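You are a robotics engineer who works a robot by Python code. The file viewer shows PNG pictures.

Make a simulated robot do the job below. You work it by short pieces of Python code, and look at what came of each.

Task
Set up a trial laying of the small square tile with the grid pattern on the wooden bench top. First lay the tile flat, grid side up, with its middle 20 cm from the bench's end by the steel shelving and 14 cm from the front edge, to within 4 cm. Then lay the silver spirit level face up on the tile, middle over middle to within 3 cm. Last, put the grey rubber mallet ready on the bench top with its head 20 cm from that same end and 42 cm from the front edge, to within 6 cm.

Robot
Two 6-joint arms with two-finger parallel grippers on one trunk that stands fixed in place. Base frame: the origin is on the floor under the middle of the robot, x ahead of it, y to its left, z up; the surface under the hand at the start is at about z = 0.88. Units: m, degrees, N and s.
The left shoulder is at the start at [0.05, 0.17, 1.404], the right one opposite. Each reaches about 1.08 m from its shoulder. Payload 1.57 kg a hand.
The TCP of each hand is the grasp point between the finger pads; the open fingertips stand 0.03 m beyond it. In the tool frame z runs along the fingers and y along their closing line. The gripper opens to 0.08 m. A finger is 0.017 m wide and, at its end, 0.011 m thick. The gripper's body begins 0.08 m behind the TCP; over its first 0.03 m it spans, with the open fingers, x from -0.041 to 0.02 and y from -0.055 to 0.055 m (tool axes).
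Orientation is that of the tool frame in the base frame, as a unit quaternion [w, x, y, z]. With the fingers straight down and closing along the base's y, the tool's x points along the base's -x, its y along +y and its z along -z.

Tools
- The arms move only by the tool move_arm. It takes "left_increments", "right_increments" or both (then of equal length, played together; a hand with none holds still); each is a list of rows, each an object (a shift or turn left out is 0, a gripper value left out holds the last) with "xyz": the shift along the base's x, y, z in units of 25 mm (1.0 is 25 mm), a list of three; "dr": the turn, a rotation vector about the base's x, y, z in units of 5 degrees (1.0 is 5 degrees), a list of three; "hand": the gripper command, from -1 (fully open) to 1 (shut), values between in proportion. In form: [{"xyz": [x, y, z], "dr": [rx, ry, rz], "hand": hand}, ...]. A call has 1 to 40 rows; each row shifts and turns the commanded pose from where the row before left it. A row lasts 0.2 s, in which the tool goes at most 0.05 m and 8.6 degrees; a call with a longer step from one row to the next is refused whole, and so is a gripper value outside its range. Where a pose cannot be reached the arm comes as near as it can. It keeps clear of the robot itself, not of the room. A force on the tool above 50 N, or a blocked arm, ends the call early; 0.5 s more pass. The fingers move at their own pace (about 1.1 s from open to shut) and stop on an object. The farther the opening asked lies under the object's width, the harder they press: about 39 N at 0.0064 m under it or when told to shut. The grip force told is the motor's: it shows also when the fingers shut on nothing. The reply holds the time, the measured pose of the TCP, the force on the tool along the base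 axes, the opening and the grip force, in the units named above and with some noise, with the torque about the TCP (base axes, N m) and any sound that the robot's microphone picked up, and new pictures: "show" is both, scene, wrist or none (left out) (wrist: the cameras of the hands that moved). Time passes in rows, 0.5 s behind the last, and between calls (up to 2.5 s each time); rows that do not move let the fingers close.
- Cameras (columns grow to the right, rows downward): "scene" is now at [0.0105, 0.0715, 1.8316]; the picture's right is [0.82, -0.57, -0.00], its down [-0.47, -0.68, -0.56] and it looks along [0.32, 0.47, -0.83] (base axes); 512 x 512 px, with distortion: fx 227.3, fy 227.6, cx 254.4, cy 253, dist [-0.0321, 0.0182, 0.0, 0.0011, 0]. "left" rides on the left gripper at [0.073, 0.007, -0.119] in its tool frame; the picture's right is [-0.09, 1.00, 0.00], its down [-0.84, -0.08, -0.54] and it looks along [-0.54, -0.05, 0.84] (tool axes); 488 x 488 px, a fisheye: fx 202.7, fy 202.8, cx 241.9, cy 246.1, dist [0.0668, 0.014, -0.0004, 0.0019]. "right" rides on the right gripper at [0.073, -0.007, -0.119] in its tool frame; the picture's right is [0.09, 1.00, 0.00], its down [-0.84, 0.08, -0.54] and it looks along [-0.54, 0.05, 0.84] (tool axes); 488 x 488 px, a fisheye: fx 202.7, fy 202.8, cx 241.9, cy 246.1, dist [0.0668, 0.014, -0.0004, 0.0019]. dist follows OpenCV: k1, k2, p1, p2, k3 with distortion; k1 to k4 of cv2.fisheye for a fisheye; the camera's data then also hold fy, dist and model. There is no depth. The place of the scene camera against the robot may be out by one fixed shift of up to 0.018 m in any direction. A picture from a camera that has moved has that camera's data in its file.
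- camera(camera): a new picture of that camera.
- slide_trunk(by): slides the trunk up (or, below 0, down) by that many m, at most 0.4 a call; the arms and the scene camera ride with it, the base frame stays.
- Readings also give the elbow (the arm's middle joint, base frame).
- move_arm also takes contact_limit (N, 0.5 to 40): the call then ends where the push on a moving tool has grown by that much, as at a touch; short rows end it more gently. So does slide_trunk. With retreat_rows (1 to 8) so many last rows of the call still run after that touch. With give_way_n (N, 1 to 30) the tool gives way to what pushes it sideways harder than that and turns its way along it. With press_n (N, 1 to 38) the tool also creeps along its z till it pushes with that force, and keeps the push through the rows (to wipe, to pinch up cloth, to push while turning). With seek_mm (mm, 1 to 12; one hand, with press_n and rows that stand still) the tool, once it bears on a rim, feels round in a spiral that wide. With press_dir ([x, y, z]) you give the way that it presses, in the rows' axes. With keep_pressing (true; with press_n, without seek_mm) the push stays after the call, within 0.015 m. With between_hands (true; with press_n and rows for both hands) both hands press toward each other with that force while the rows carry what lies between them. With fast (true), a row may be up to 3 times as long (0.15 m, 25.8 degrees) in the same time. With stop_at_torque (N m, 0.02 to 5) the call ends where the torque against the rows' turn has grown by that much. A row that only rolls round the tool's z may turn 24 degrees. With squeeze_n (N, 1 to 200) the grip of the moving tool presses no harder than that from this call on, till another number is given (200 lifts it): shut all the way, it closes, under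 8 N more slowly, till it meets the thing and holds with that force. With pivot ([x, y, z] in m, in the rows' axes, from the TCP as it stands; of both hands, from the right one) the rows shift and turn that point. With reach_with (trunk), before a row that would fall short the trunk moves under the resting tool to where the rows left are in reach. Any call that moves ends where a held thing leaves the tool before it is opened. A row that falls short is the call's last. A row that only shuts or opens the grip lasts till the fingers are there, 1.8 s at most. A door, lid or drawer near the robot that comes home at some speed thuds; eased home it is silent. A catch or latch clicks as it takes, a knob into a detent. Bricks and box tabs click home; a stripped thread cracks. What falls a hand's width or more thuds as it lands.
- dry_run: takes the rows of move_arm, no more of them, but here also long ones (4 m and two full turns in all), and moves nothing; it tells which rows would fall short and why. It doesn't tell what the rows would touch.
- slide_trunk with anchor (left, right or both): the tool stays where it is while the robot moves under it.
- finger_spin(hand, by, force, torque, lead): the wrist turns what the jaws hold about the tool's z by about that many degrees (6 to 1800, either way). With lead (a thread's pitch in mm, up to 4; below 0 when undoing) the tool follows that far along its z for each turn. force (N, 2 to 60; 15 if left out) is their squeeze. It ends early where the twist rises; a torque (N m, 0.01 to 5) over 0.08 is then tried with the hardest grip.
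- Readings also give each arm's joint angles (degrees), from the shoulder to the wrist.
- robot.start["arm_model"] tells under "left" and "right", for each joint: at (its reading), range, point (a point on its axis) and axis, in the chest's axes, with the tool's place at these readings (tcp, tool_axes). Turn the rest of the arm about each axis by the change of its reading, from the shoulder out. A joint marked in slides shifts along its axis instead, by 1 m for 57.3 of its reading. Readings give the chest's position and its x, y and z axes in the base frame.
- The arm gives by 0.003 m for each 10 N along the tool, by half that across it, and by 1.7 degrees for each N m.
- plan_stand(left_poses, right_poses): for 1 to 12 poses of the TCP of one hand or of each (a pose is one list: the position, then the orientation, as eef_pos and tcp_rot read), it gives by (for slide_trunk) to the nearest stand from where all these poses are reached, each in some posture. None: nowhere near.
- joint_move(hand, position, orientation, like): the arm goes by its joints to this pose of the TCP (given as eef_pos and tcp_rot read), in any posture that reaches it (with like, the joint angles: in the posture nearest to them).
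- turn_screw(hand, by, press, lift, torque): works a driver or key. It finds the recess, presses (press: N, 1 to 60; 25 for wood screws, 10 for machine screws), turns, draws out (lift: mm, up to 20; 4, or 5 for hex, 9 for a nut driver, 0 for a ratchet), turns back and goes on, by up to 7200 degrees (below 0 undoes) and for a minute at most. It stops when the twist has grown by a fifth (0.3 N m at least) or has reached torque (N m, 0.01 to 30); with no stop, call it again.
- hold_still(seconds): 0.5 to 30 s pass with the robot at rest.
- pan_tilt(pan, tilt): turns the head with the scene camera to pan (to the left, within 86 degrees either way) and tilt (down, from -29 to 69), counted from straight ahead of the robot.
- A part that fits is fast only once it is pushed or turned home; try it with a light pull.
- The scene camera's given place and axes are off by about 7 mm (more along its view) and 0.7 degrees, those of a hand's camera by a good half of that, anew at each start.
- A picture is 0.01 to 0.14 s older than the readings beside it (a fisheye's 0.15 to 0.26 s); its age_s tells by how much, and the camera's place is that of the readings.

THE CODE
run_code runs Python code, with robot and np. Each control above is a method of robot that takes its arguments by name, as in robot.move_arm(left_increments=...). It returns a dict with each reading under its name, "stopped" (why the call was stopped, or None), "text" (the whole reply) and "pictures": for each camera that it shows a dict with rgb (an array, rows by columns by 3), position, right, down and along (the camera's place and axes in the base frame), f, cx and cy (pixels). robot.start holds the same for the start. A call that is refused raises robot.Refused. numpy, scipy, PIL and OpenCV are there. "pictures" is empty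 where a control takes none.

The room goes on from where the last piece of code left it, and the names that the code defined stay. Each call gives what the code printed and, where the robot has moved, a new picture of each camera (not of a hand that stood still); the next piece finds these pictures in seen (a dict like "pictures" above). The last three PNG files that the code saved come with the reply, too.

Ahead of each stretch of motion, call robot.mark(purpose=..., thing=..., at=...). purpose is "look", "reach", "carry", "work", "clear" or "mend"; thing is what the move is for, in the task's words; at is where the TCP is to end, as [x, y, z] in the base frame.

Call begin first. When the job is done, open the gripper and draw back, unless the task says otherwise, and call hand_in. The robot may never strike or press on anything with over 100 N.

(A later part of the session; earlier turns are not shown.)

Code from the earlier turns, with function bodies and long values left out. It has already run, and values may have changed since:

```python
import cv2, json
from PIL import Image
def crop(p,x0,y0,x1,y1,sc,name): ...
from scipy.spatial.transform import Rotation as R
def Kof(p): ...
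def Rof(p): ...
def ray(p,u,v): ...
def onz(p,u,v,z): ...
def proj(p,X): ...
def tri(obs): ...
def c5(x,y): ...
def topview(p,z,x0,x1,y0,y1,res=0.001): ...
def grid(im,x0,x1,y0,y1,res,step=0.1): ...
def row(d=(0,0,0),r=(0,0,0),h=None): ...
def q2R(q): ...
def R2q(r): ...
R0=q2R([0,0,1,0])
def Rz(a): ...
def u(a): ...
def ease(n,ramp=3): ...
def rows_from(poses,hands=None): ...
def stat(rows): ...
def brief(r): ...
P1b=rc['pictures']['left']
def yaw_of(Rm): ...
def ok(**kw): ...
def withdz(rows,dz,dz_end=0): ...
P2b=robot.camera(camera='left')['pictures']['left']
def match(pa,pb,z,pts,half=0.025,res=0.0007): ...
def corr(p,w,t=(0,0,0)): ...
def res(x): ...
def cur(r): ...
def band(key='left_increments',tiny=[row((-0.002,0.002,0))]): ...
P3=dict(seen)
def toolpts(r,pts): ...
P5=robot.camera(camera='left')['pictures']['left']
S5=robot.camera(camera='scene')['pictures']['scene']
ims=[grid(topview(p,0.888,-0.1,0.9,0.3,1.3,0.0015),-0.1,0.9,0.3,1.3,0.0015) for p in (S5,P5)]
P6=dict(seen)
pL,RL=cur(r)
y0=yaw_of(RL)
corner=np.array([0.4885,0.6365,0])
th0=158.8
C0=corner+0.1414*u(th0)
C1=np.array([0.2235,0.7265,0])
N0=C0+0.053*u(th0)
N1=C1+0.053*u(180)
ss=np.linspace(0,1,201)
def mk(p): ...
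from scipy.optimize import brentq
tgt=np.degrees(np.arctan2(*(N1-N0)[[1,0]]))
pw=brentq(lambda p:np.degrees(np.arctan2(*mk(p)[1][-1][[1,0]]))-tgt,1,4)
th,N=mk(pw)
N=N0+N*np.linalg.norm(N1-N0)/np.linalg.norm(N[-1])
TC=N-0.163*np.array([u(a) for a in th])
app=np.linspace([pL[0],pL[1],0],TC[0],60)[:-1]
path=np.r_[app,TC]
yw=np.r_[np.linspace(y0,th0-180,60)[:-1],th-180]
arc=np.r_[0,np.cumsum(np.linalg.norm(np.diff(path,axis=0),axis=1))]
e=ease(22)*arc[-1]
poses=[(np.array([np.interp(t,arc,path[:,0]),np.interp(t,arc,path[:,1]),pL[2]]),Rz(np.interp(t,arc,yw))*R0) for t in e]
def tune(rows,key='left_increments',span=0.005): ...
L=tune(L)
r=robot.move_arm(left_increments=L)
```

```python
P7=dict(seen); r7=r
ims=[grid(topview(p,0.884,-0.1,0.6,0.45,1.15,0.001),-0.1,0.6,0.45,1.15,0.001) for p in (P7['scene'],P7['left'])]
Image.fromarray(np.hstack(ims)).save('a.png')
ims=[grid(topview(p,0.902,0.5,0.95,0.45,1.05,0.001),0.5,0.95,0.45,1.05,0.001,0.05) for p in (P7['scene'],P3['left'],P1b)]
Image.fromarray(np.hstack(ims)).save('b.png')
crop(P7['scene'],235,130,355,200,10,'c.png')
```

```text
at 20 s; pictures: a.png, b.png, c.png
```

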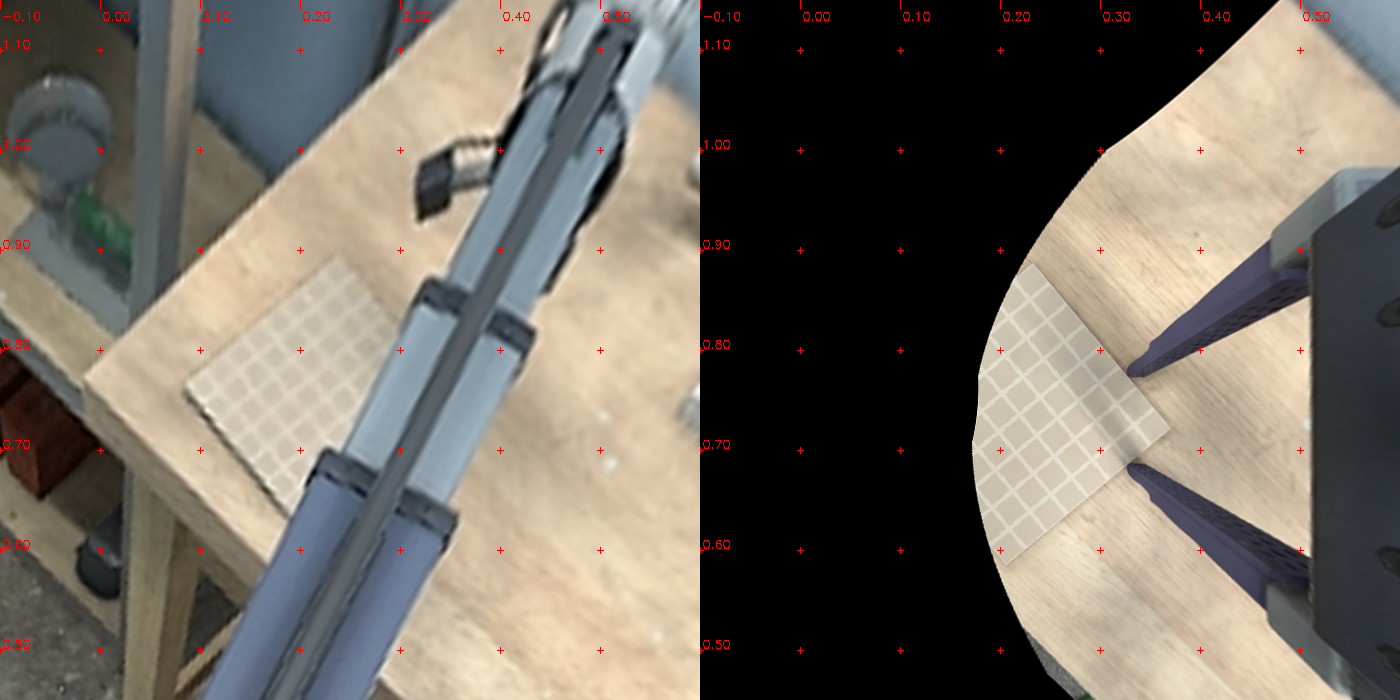

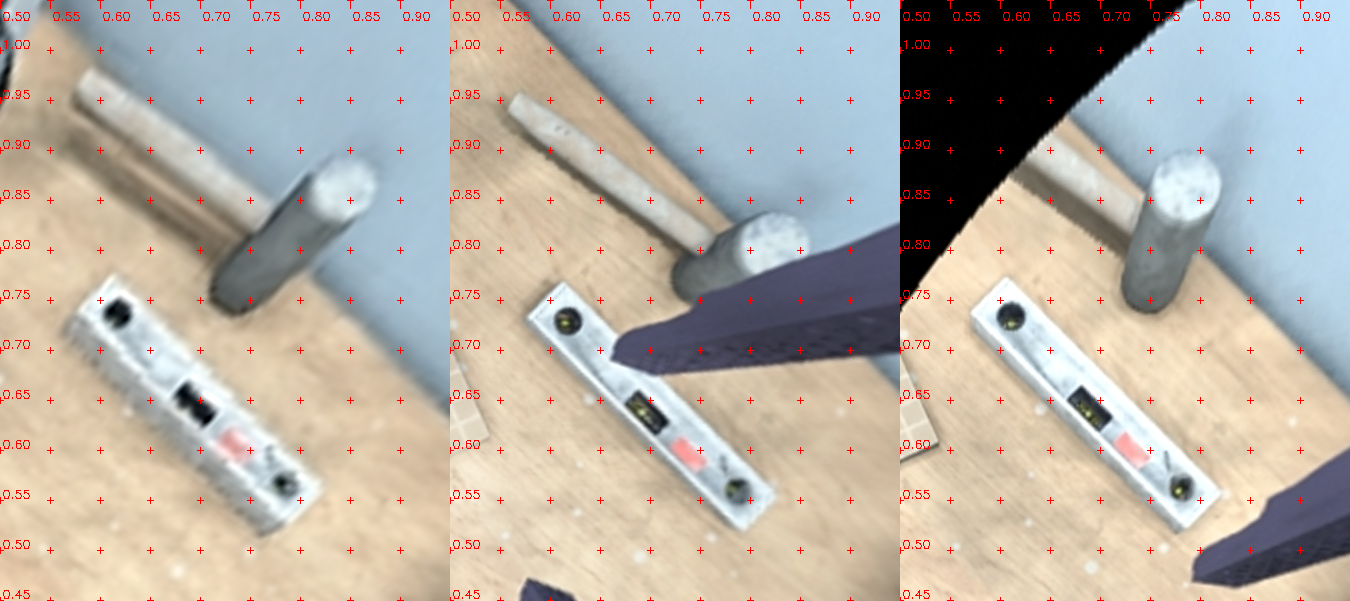

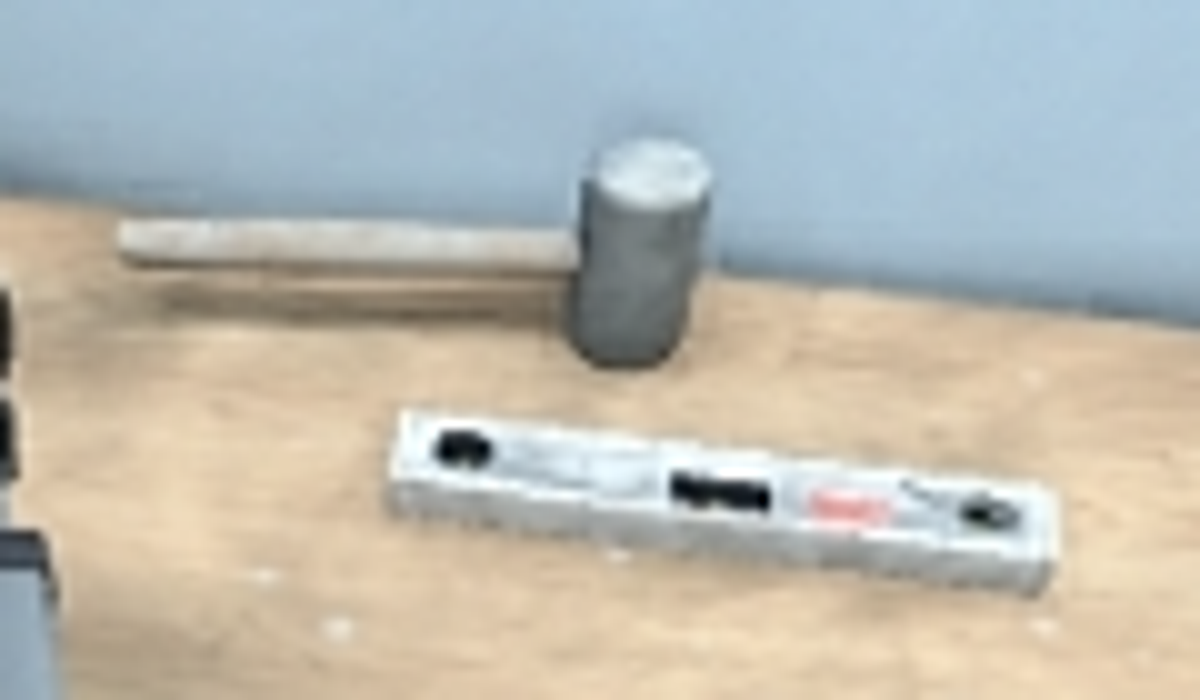

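```python
def line(r,g,yaw,n,hands=None):
    pL,RL=cur(r); y0=yaw_of(RL); g=np.array([g[0],g[1],pL[2]])
    L=rows_from([(pL+(g-pL)*t,Rz(y0+(yaw-y0)*t)*R0) for t in ease(n,min(3,max(1,n//2)))],hands); stat(L); return L
robot.mark(purpose='clear',thing='small square tile with the grid pattern',at=[0.355,0.727,0.973])
r=robot.move_arm(left_increments=tune(line(r,(0.355,0.7266),0,2)))
r=robot.slide_trunk(by=0.06); brief(r)
LV=np.array([0.699,0.645])
robot.mark(purpose='reach',thing='silver spirit level',at=[0.699,0.645,0.915])
L=tune(line(r,LV,-45.2,17))
r=robot.move_arm(left_increments=L); brief(r); print(band())
```

```text
2 rows; max step 0.010249999999999981 max turn 0.0
band mm [-2.  -1.5 -1.  -0.5 -0.   0.5  1.   1.5  2.   2.5]
stopped None
time_s 21.9
left_eef_pos [0.3555, 0.7258, 0.9734]
left_tcp_rot [-0.001, 0.0, 1.0, -0.001]
left_ft_force [-0.8, -0.8, 0.5]
left_wrist_torque [0.0, -0.02, -0.02]
left_grip_width 0.0799
left_finger_force 0.0
left_joint angles [61.3, 0.0, 6.0, 7.3, -0.1, -90.1, -61.2]
right_eef_pos [0.5606, -0.0791, 0.9738]
chest position [0.0003, 0.0022, 1.1937]
17 rows; max step 0.02485036452330396 max turn 3.1830905217212004
band mm [-1.  -0.5 -0. ]
stopped None
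time_s 23.0
left_eef_pos [0.4046, 0.7136, 0.9728]
left_tcp_rot [-0.002, 0.057, 0.998, -0.002]
left_ft_force [0.9, 0.0, -0.9]
left_wrist_torque [0.0, -0.03, 0.0]
left_grip_width 0.0799
left_finger_force 0.3
left_joint angles [56.8, 0.0, 6.5, 7.8, -0.2, -90.3, -63.3]
right_eef_pos [0.5608, -0.0791, 0.9737]
chest position [0.0004, 0.0021, 1.1937]
  > left hand out of reach, approached as far as the arm can: row 4 (row 4: the arm can't take that pose from this posture; short by 0.012 m and 2.0 degrees)
  > left joints allow a turn about the tool's z of: [100.0, -230.0]
[-3.5, -3.0, -2.5, -2.0, -1.5, -1.0, -0.5, -0.0, 0.5, 1.0, 1.5]
at 23 s; pictures: scene, right, left
```

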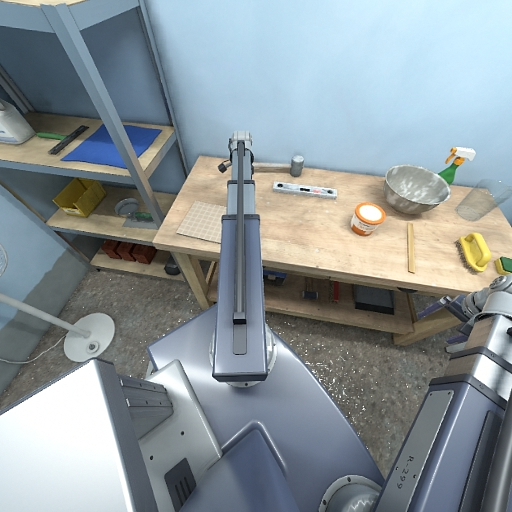

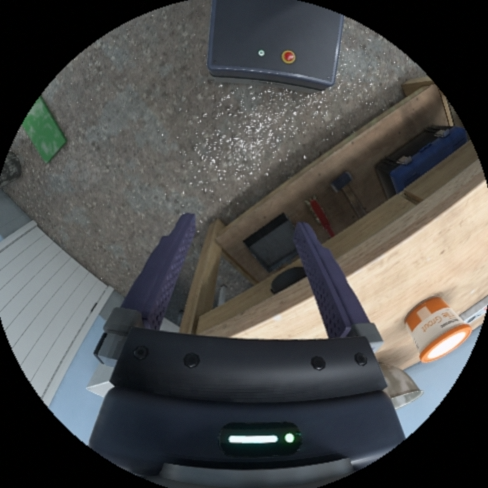

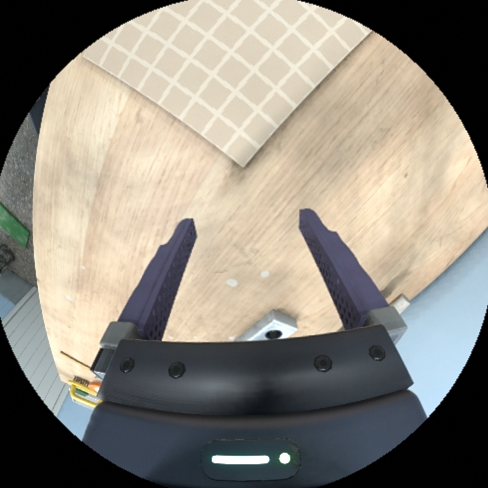

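```python
pL,RL=cur(r); y0=yaw_of(RL)
dzs=np.arange(-0.007,0.0051,0.0005)
for t in [0.05,0.1,0.25,0.5,0.75,1.0]:
    d=np.r_[(LV-pL[:2])*t,0]
    print(t,''.join('#' if ok(left_increments=[row(d+[0,0,dz],(0,0,(-45.2-y0)*t))]) else '.' for dz in dzs))
L=line(r,LV,-45.2,15)
for n in [1,2,3,4,6,8,10,12,15]:
    print(n,''.join('#' if ok(left_increments=withdz(L[:n],dz)) else '.' for dz in dzs))
```

```text
0.05 .......##########........
0.1 .......##########........
0.25 .....##########..........
0.5 ......##########.........
0.75 .........######..........
1.0 .......#########.........
15 rows; max step 0.024777607987155933 max turn 3.1690031444134545
1 .......##########........
2 .......#########.........
3 .......#########.........
4 .......#########.........
6 ........########.........
8 ........#######..........
10 ........#######..........
12 ........######...........
15 ........####.............
at 23 s; pictures: scene
```

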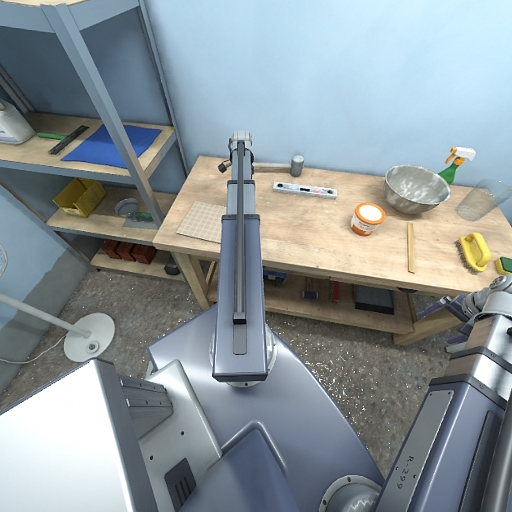

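```python
SH=np.array([0.05,0.171])
def jm(r,xy,yaw,dz=0.0):
    rel=np.array(xy[:2])-SH; a=np.degrees(np.arctan2(rel[1],rel[0])); ext=(np.linalg.norm(rel)-0.400)*57.3
    like=[float(a),0,float(ext/2-0.8),float(ext/2+0.8),0,-90,float(yaw-a)]
    z=r['chest position'][2]-0.2200+dz
    print(np.round(like,1),z)
    return robot.joint_move(hand='left',position=[float(xy[0]),float(xy[1]),float(z)],orientation=[float(v) for v in R2q(Rz(yaw)*R0)],like=like)
r=jm(r,LV,-45.2,-0.001); brief(r); print(band())
P8=robot.camera(camera='left')['pictures']['left']
def overlay(p,r,z,cx,cy,h=0.18,res=0.0004,gap=0.04):
    im=grid(topview(p,z,cx-h,cx+h,cy-h,cy+h,res),cx-h,cx+h,cy-h,cy+h,res,0.05)
    for sgn in (1,-1):
        q=toolpts(r,[[0.0085,sgn*gap,0.03],[0.0085,sgn*(gap+.011),0.03],[-0.0085,sgn*(gap+.011),0.03],[-0.0085,sgn*gap,0.03]])
        cv2.polylines(im,[np.int32(np.c_[(q[:,0]-cx+h)/res,(cy+h-q[:,1])/res])],True,(0,255,0),1)
    return Image.fromarray(im)
overlay(P8,r,0.906,0.699,0.645).save('a.png')
```

```text
[ 36.1   0.   10.8  12.4   0.  -90.  -81.3] 0.9727
stopped None
time_s 25.3
left_eef_pos [0.698, 0.646, 0.9729]
left_tcp_rot [0.001, 0.384, 0.923, -0.002]
left_ft_force [-0.2, 0.5, 0.3]
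left_wrist_torque [0.0, -0.01, 0.0]
left_grip_width 0.0799
left_finger_force 0.1
left_joint angles [36.3, 0.0, 11.0, 12.2, 0.1, -90.1, -81.5]
right_eef_pos [0.561, -0.0793, 0.9736]
chest position [0.0006, 0.0021, 1.1937]
[-2.5, -2.0, -1.5, -1.0, -0.5, -0.0, 0.5, 1.0, 1.5, 2.0]
at 25 s; pictures: scene, left, a.png
```

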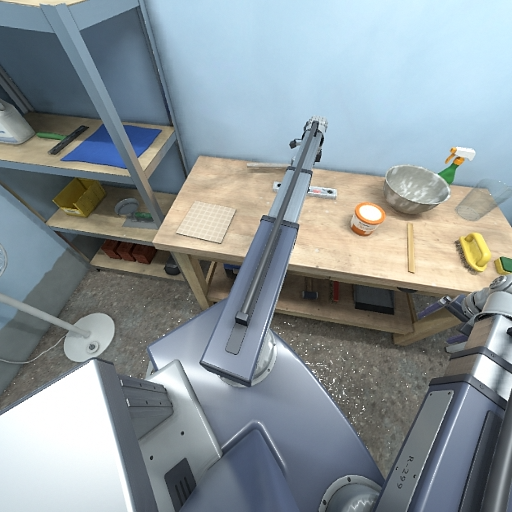

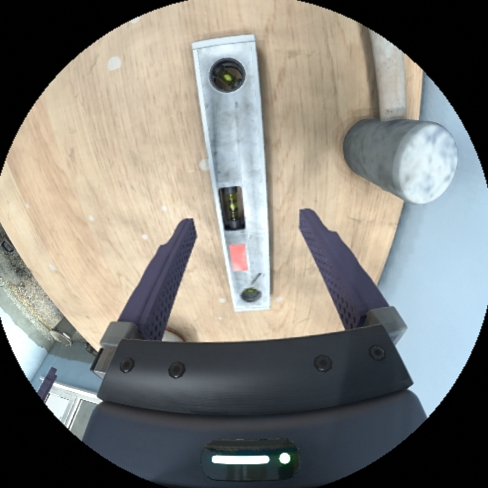

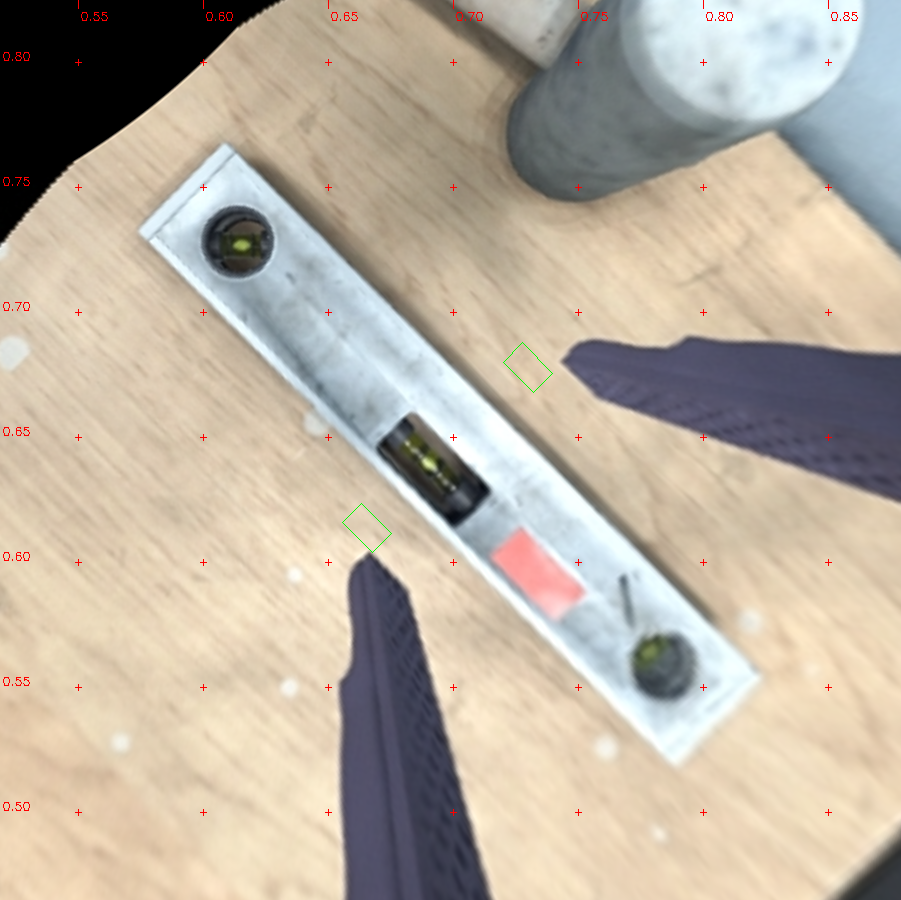

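```python
S8=seen['scene']; r8=r
r=robot.slide_trunk(by=-0.0585); brief(r)
P9=robot.camera(camera='left')['pictures']['left']
overlay(P9,r,0.906,0.699,0.645).save('a.png')
Image.fromarray(grid(topview(S8,0.884,-0.1,0.7,0.45,1.25,0.0008),-0.1,0.7,0.45,1.25,0.0008)).save('b.png')
```

```text
stopped None
time_s 26.6
left_eef_pos [0.6977, 0.645, 0.9138]
left_tcp_rot [0.001, 0.384, 0.923, -0.002]
left_ft_force [0.4, 0.4, -0.3]
left_wrist_torque [0.02, 0.01, -0.01]
left_grip_width 0.0799
left_finger_force 0.1
left_joint angles [36.3, 0.0, 11.0, 12.2, 0.1, -90.1, -81.5]
right_eef_pos [0.5606, -0.0778, 0.9165]
chest position [0.0002, 0.0002, 1.1361]
at 27 s; pictures: scene, right, left, a.png, b.png
```

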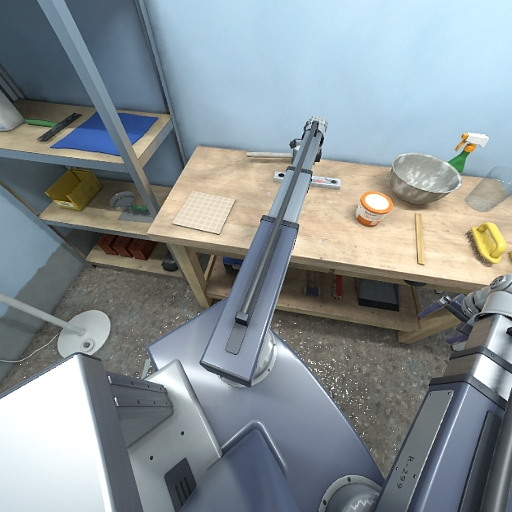

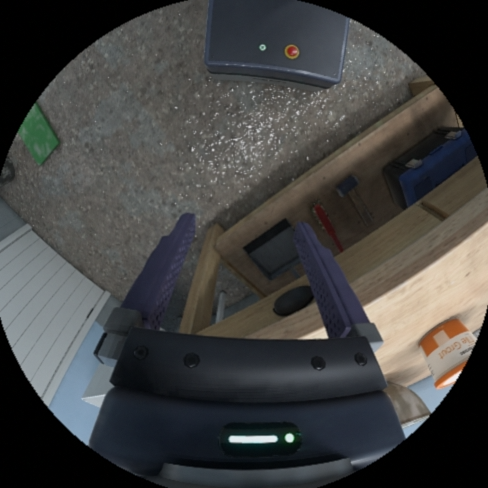

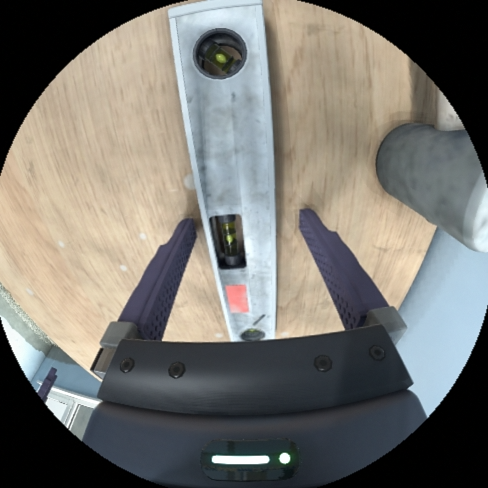

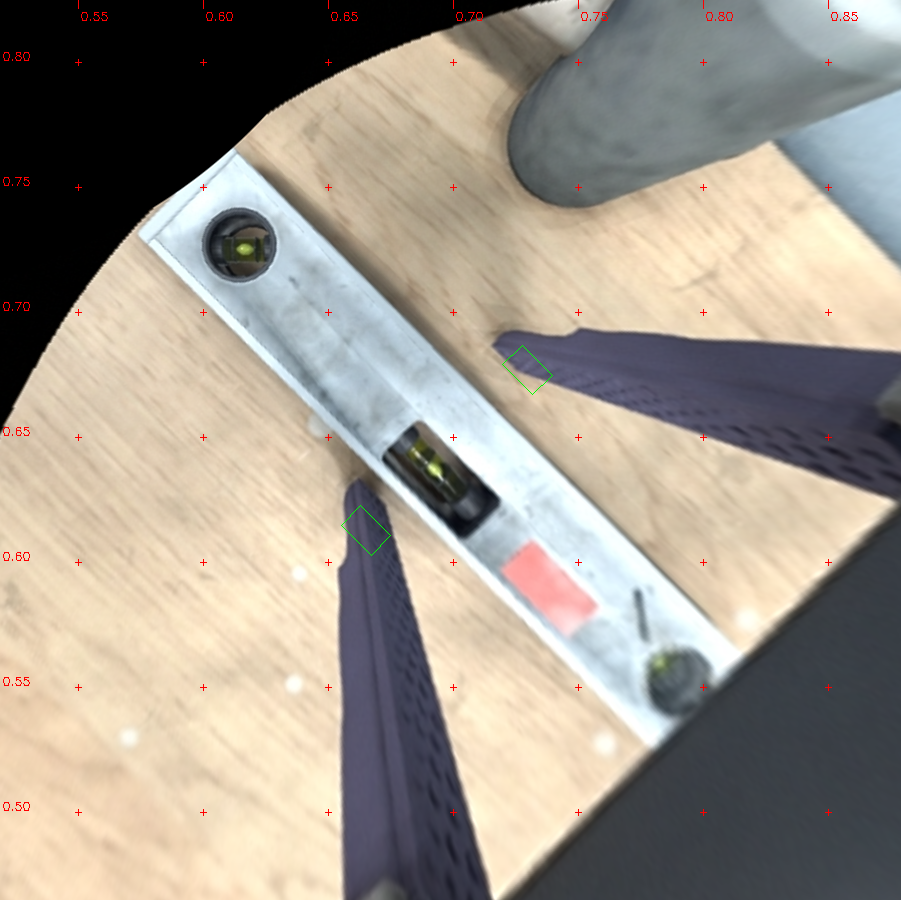

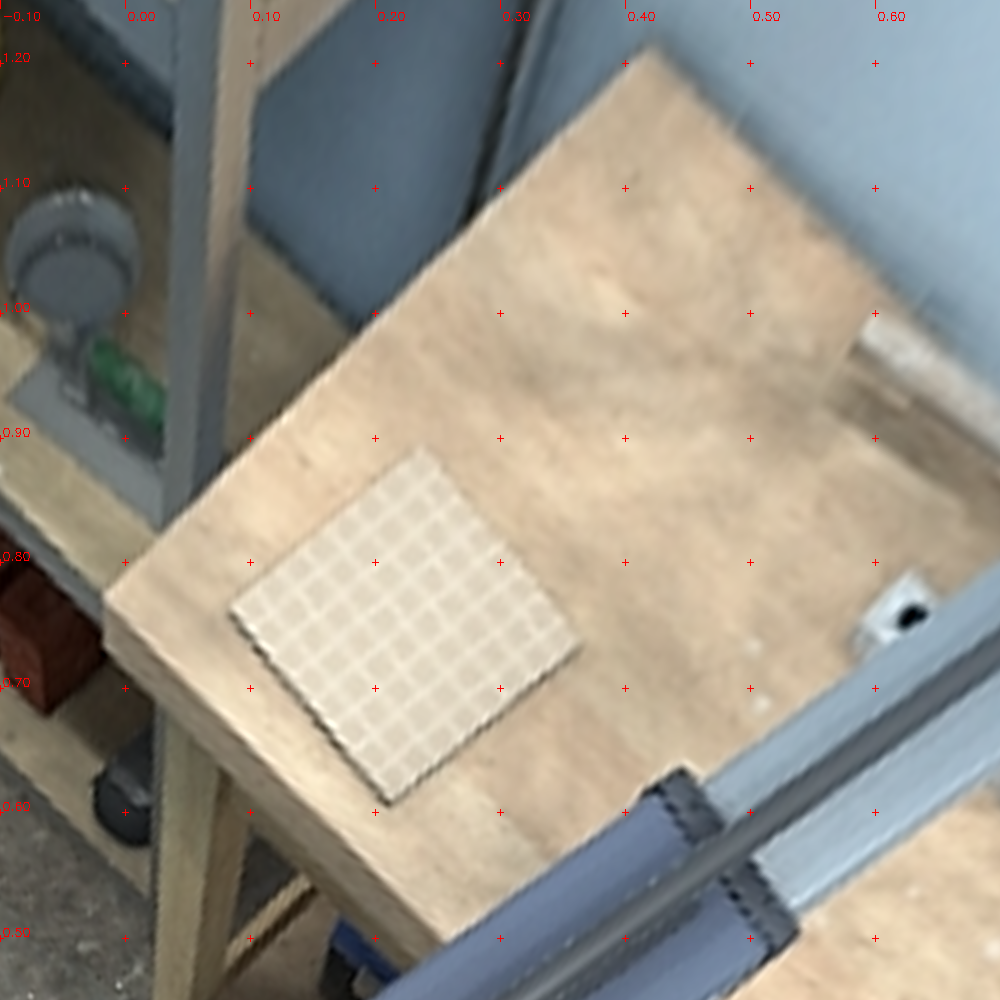

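```python
r=robot.move_arm(left_increments=[row(h=1)],squeeze_n=30); brief(r)
if 0.04<r['left_grip_width']<0.056:
    robot.mark(purpose='carry',thing='silver spirit level',at=[0.2225,0.734,0.923])
    r=robot.slide_trunk(by=0.05); brief(r)
```

```text
stopped None
time_s 28.2
left_eef_pos [0.6979, 0.6449, 0.9137]
left_tcp_rot [0.001, 0.384, 0.923, -0.001]
left_ft_force [0.8, 0.1, 3.0]
left_wrist_torque [0.0, -0.02, 0.05]
left_grip_width 0.0495
left_finger_force 26.7
left_joint angles [36.3, 0.0, 11.0, 12.1, 0.1, -90.0, -81.5]
right_eef_pos [0.5606, -0.0778, 0.9164]
chest position [0.0002, 0.0003, 1.1361]
  > left joints allow a turn about the tool's z of: [90.0, -250.0]
stopped None
time_s 29.5
left_eef_pos [0.6981, 0.6449, 0.9634]
left_tcp_rot [0.0, 0.384, 0.923, -0.002]
left_ft_force [0.0, -0.2, -1.8]
left_wrist_torque [0.01, 0.01, -0.01]
left_grip_width 0.0495
left_finger_force 26.5
left_joint angles [36.3, 0.0, 10.9, 12.1, 0.1, -90.0, -81.5]
right_eef_pos [0.5614, -0.0784, 0.9648]
chest position [0.0004, 0.0013, 1.1852]
at 29 s; pictures: scene, right, left
```

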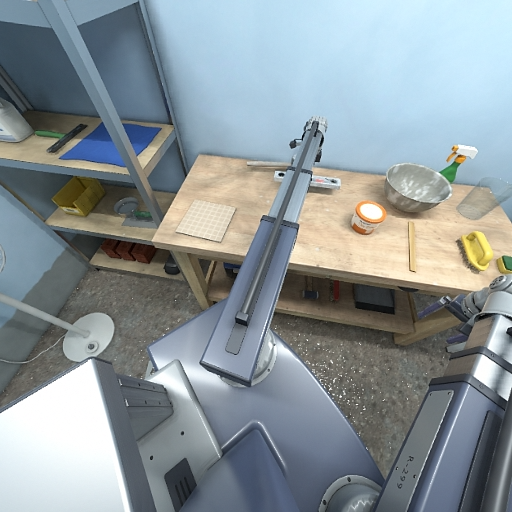

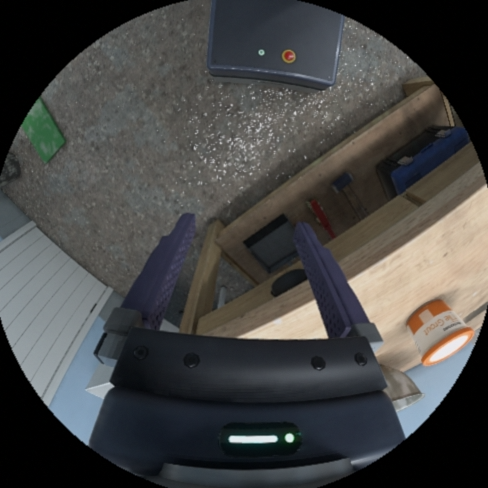

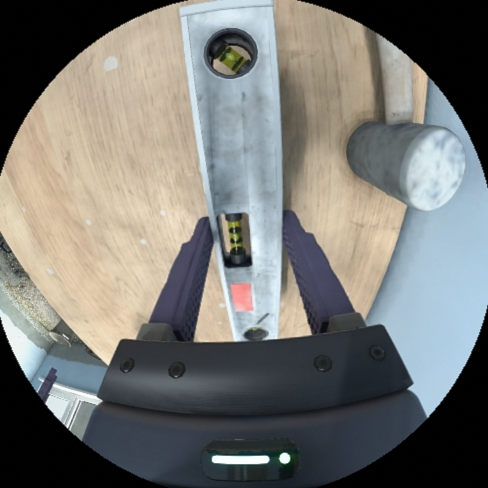

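```python
P10=seen['left']; r10=r
r=jm(r,(0.2225,0.734),-49.5,-0.001); brief(r)
P11=robot.camera(camera='left')['pictures']['left']
overlay(P11,r,0.893,0.2225,0.734,h=0.2,res=0.00045,gap=0.025).save('a.png')
```

```text
[  73.     0.     4.6    6.2    0.   -90.  -122.5] 0.9642000000000001
stopped None
time_s 31.9
left_eef_pos [0.2211, 0.7361, 0.9645]
left_tcp_rot [0.002, 0.418, 0.909, 0.001]
left_ft_force [-0.3, 0.1, -1.3]
left_wrist_torque [0.0, 0.0, 0.0]
left_grip_width 0.0495
left_finger_force 26.8
left_joint angles [73.2, 0.0, 4.9, 5.9, 0.1, -89.9, -122.6]
right_eef_pos [0.5603, -0.0788, 0.9657]
chest position [-0.0001, 0.0008, 1.1861]
at 32 s; pictures: scene, left, a.png
```

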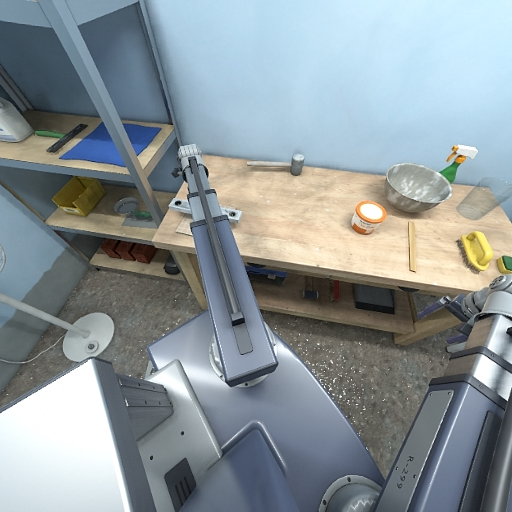

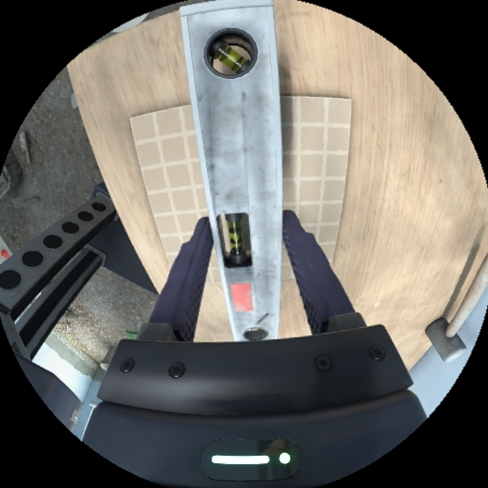

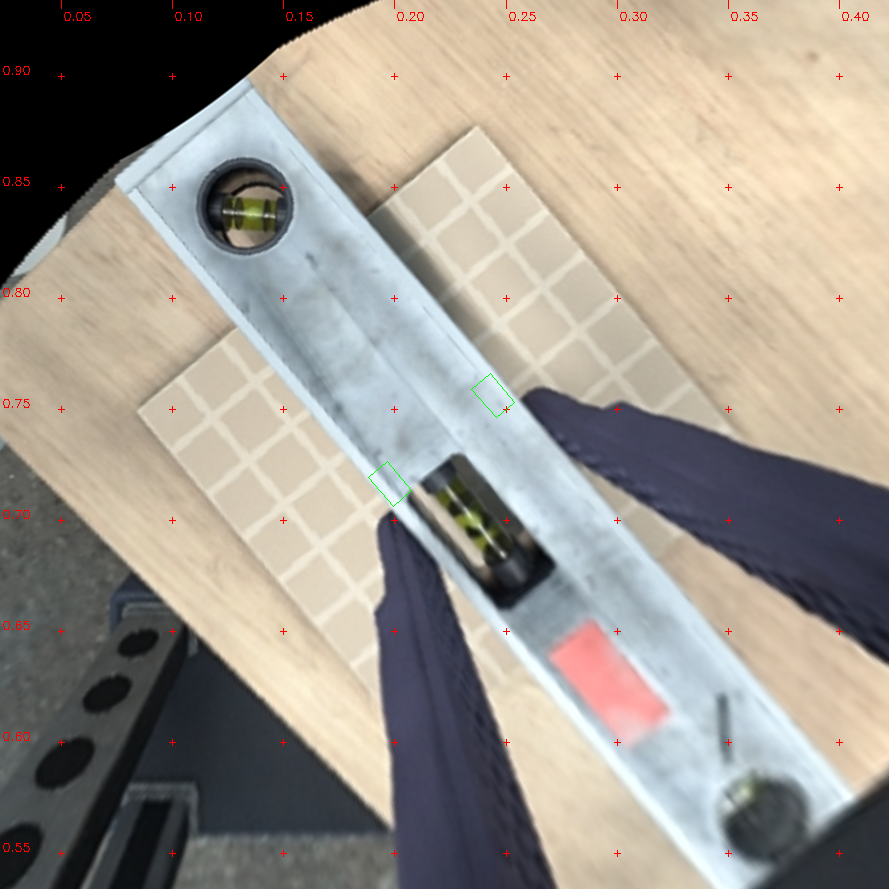

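```python
r=robot.slide_trunk(by=-0.048,contact_limit=4); brief(r)
```

```text
stopped the force on the tool changed by as much as was asked; the commanded pose is now the measured one
time_s 35.2
left_eef_pos [0.2207, 0.7334, 0.923]
left_tcp_rot [0.002, 0.418, 0.909, 0.001]
left_ft_force [0.0, -0.8, -1.8]
left_wrist_torque [0.03, 0.04, 0.02]
left_grip_width 0.0495
left_finger_force 26.5
left_joint angles [73.1, 0.0, 4.9, 5.9, 0.1, -89.9, -122.5]
right_eef_pos [0.5605, -0.0781, 0.9232]
chest position [-0.0009, 0.002, 1.1435]
  > stopped: the force on the tool changed by as much as was asked; the commanded pose is now the measured one
at 35 s; pictures: scene, right, left
```

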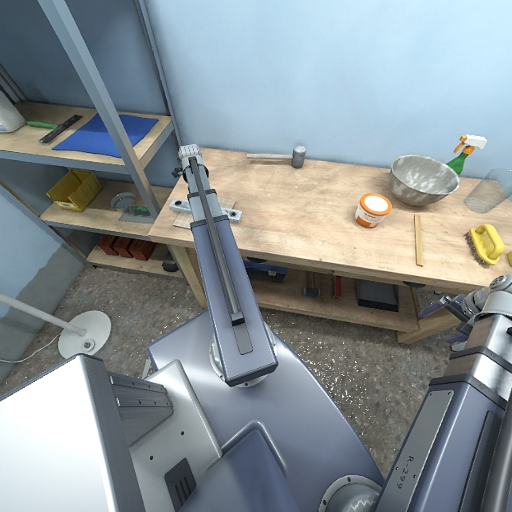

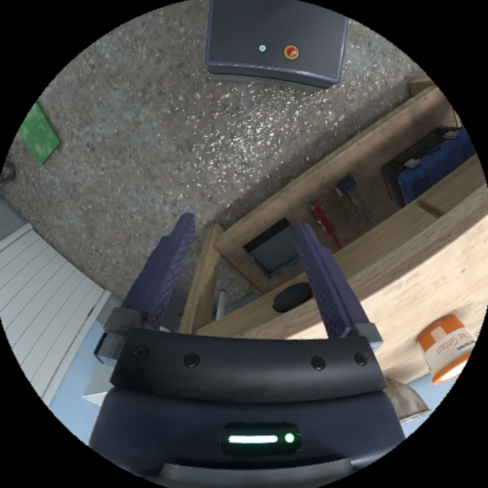

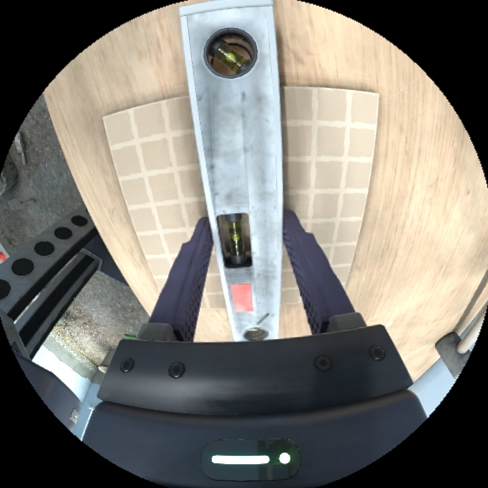

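```python
robot.mark(purpose='clear',thing='silver spirit level',at=[0.221,0.733,1.04])
r=robot.move_arm(left_increments=[row(h=-1)]); brief(r)
r=robot.slide_trunk(by=0.117); brief(r)
P12=robot.camera(camera='left')['pictures']['left']; r12=r
Image.fromarray(grid(topview(P12,0.90,-0.05,0.5,0.48,1.03,0.0006),-0.05,0.5,0.48,1.03,0.0006,0.05)).save('a.png')
ims=[grid(topview(p,0.985,0.69,0.83,0.71,0.85,0.0005),0.69,0.83,0.71,0.85,0.0005,0.05) for p in (P1b,P2b,P3['left'],P8,P10)]
ims2=[grid(topview(p,0.935,0.5,0.85,0.7,1.05,0.00125),0.5,0.85,0.7,1.05,0.00125,0.1) for p in (P7['scene'],P2b,P3['left'],P8,P6['left'])]
Image.fromarray(np.vstack([np.hstack([i[:280,:280] for i in ims]),np.hstack([i[:280,:280] for i in ims2])])).save('b.png')
```

```text
stopped None
time_s 36.7
left_eef_pos [0.2206, 0.7347, 0.9218]
left_tcp_rot [0.002, 0.418, 0.909, 0.001]
left_ft_force [-1.0, 0.8, 0.3]
left_wrist_torque [0.03, -0.03, -0.01]
left_grip_width 0.0794
left_finger_force 0.0
left_joint angles [73.0, 0.0, 4.9, 5.9, 0.1, -89.9, -122.4]
right_eef_pos [0.56, -0.0782, 0.9228]
chest position [-0.0009, 0.0017, 1.1431]
  > left joints allow a turn about the tool's z of: [50.0, -290.0]
stopped None
time_s 38.6
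left_eef_pos [0.2221, 0.7347, 1.0396]
left_tcp_rot [0.002, 0.418, 0.909, 0.001]
left_ft_force [0.4, 0.0, 0.2]
left_wrist_torque [0.0, -0.02, 0.0]
left_grip_width 0.0794
left_finger_force 0.1
left_joint angles [73.0, 0.0, 4.9, 5.9, 0.1, -89.9, -122.4]
right_eef_pos [0.5598, -0.0783, 1.0411]
chest position [-0.0009, 0.0019, 1.26]
at 39 s; pictures: scene, right, left, a.png, b.png
```

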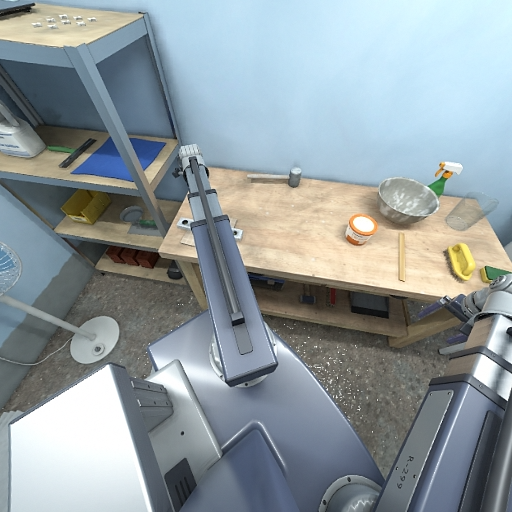

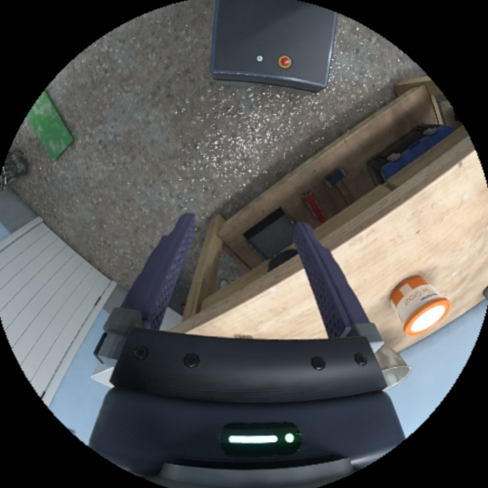

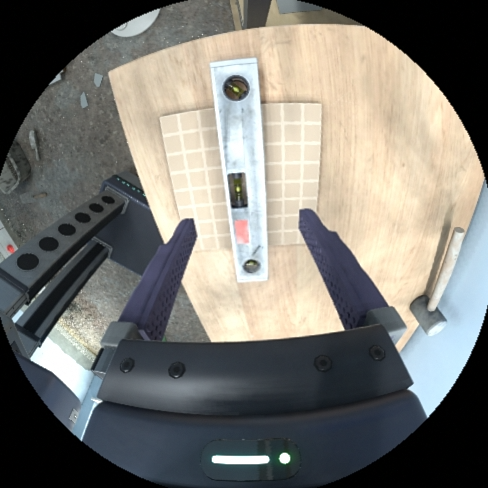

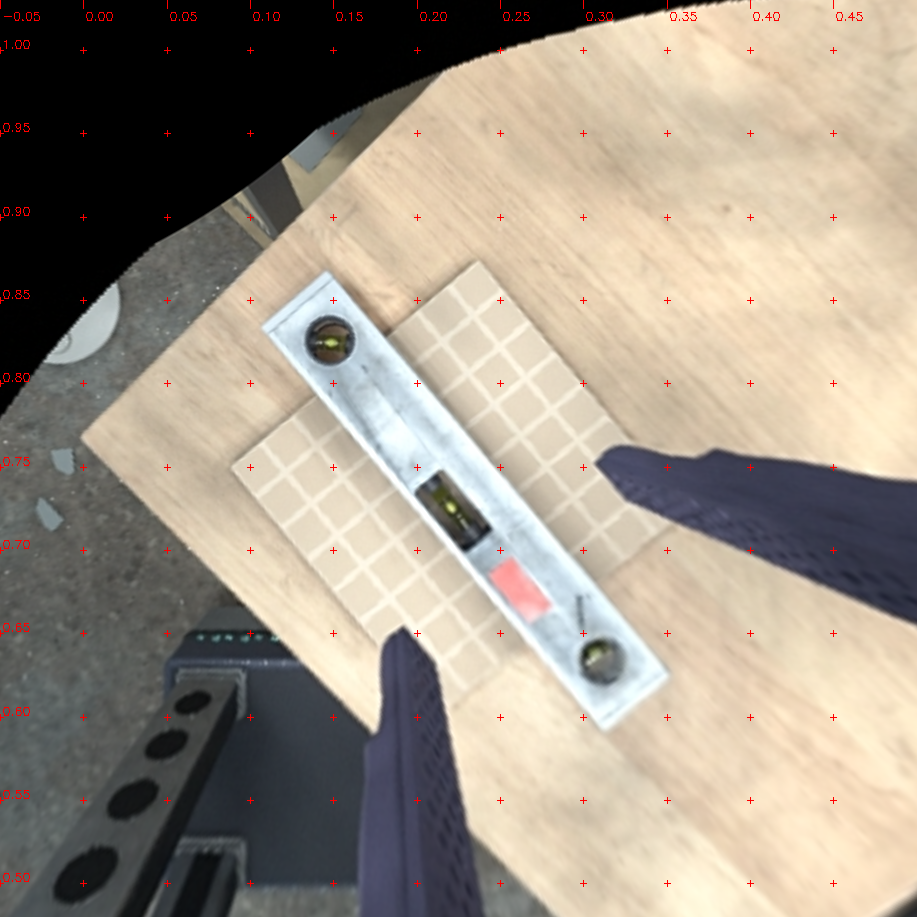

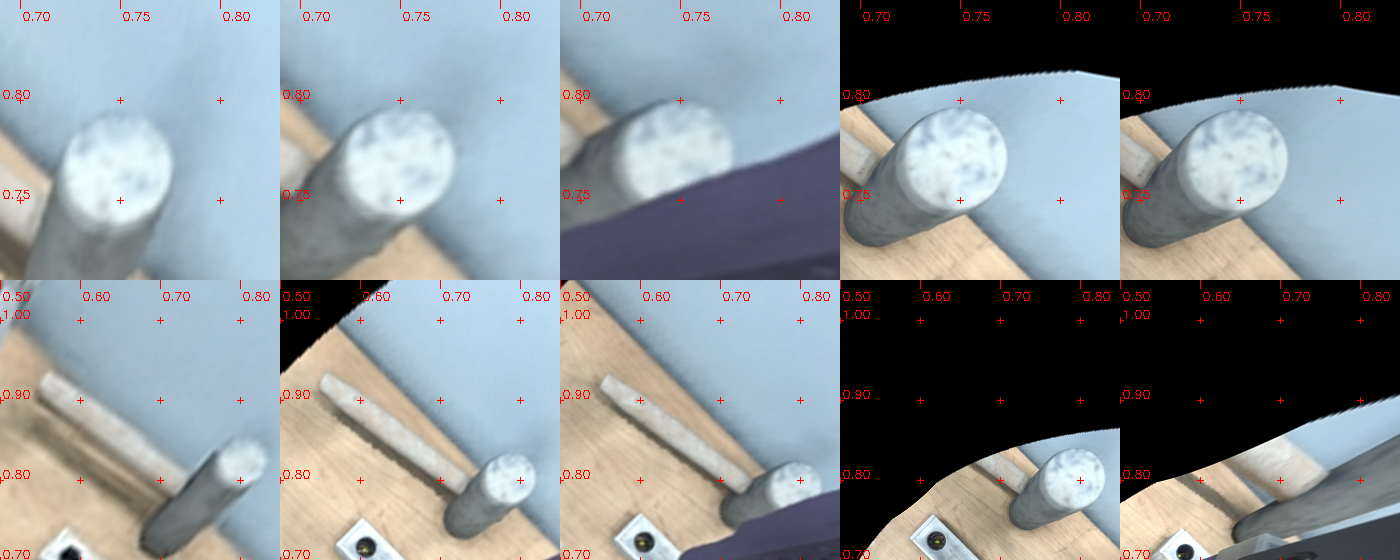

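```python
def ori(yaw,tilt): return Rz(yaw)*R.from_euler('y',-tilt,degrees=True)*R0
def jm2(r,xy,Rt,like,dz=-0.001):
    z=r['chest position'][2]+0.22*Rt.apply([0,0,1])[2]+dz
    print(z,like)
    return robot.joint_move(hand='left',position=[float(xy[0]),float(xy[1]),float(z)],orientation=[float(v) for v in R2q(Rt)],like=like)
robot.mark(purpose='reach',thing='grey rubber mallet',at=[0.750,0.770,0.977])
r=jm2(r,(0.750,0.770),ori(40.5,17),[40.5,0,12.7,13.5,0,-73,0]); brief(r)
P13=robot.camera(camera='left')['pictures']['left']
overlay(P13,r,0.975,0.754,0.773,h=0.1,res=0.00025).save('a.png')
```

```text
1.0486129536881323 [40.5, 0, 12.7, 13.5, 0, -73, 0]
stopped None
time_s 42.3
left_eef_pos [0.7502, 0.7702, 1.0489]
left_tcp_rot [0.139, -0.341, 0.928, 0.052]
left_ft_force [0.3, 0.9, -0.1]
left_wrist_torque [0.01, 0.04, 0.06]
left_grip_width 0.0794
left_finger_force 0.0
left_joint angles [40.6, 0.0, 12.6, 13.5, 0.0, -72.9, -0.2]
right_eef_pos [0.5616, -0.0777, 1.0394]
chest position [0.0012, 0.0012, 1.2613]
at 42 s; pictures: scene, left, a.png
```

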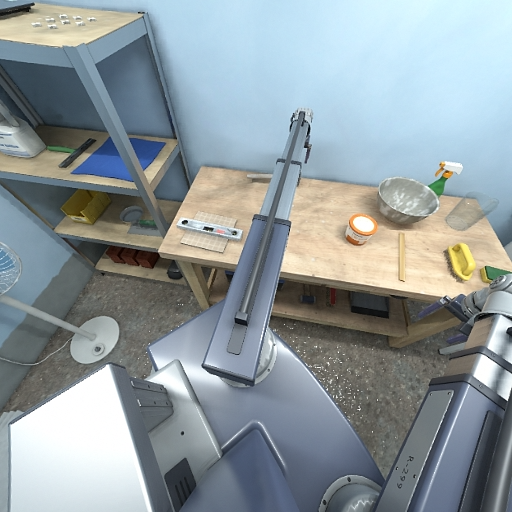

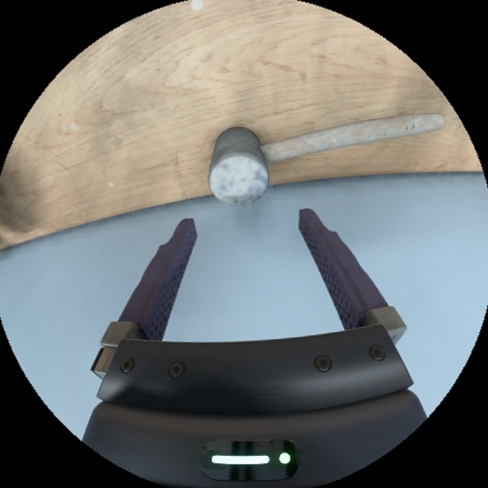

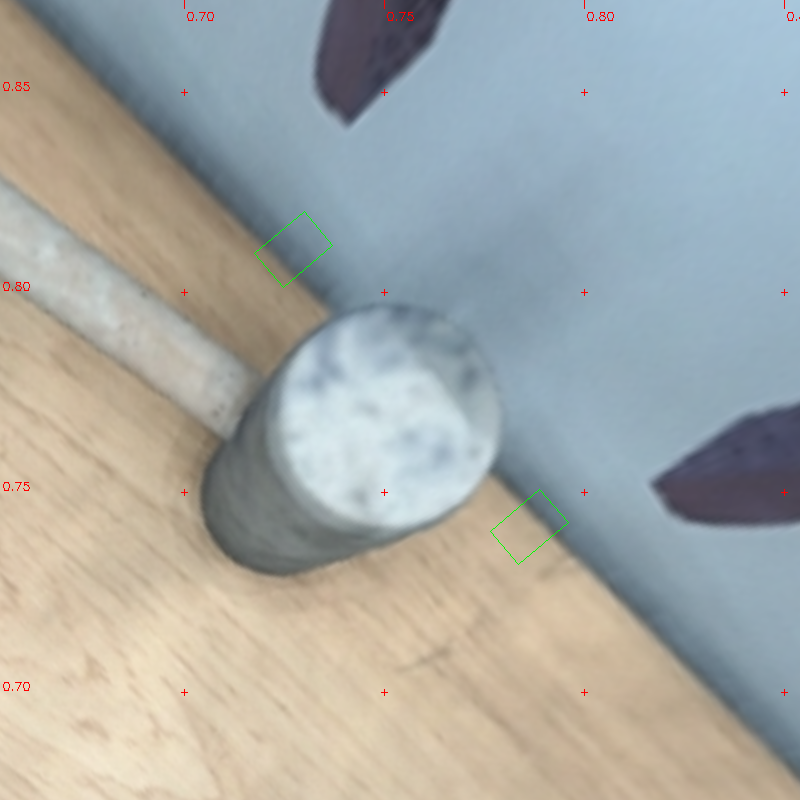

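```python
L=tune([row((-0.0004,-0.0056,0))])
r=robot.move_arm(left_increments=L); brief(r)
r=robot.slide_trunk(by=float(0.978-r['left_eef_pos'][2]),contact_limit=5); brief(r)
P14=robot.camera(camera='left')['pictures']['left']
crop(P14,130,110,380,340,4,'a.png')
overlay(P14,r,0.972,0.754,0.773,h=0.1,res=0.00025).save('b.png')
```

```text
band mm [-2.5 -2.  -1.5 -1.  -0.5 -0.   0.5  1.   1.5  2. ]
stopped None
time_s 42.9
left_eef_pos [0.7503, 0.7652, 1.0499]
left_tcp_rot [0.139, -0.341, 0.928, 0.052]
left_ft_force [0.1, 0.1, 0.2]
left_wrist_torque [0.0, -0.03, 0.01]
left_grip_width 0.0794
left_finger_force 0.0
left_joint angles [40.3, 0.0, 12.6, 13.4, -0.1, -72.9, 0.1]
right_eef_pos [0.5616, -0.0777, 1.0394]
chest position [0.0013, 0.0011, 1.2613]
  > left joints allow a turn about the tool's z of: [170.0, -170.0]
stopped None
time_s 48.0
left_eef_pos [0.7491, 0.765, 0.9771]
left_tcp_rot [0.139, -0.341, 0.928, 0.052]
left_ft_force [0.3, 0.6, -0.9]
left_wrist_torque [0.01, -0.01, 0.03]
left_grip_width 0.0794
left_finger_force 0.1
left_joint angles [40.3, 0.0, 12.6, 13.4, -0.1, -72.9, 0.0]
right_eef_pos [0.5604, -0.0796, 0.968]
chest position [0.0009, 0.0013, 1.1894]
at 48 s; pictures: scene, right, left, a.png, b.png
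```

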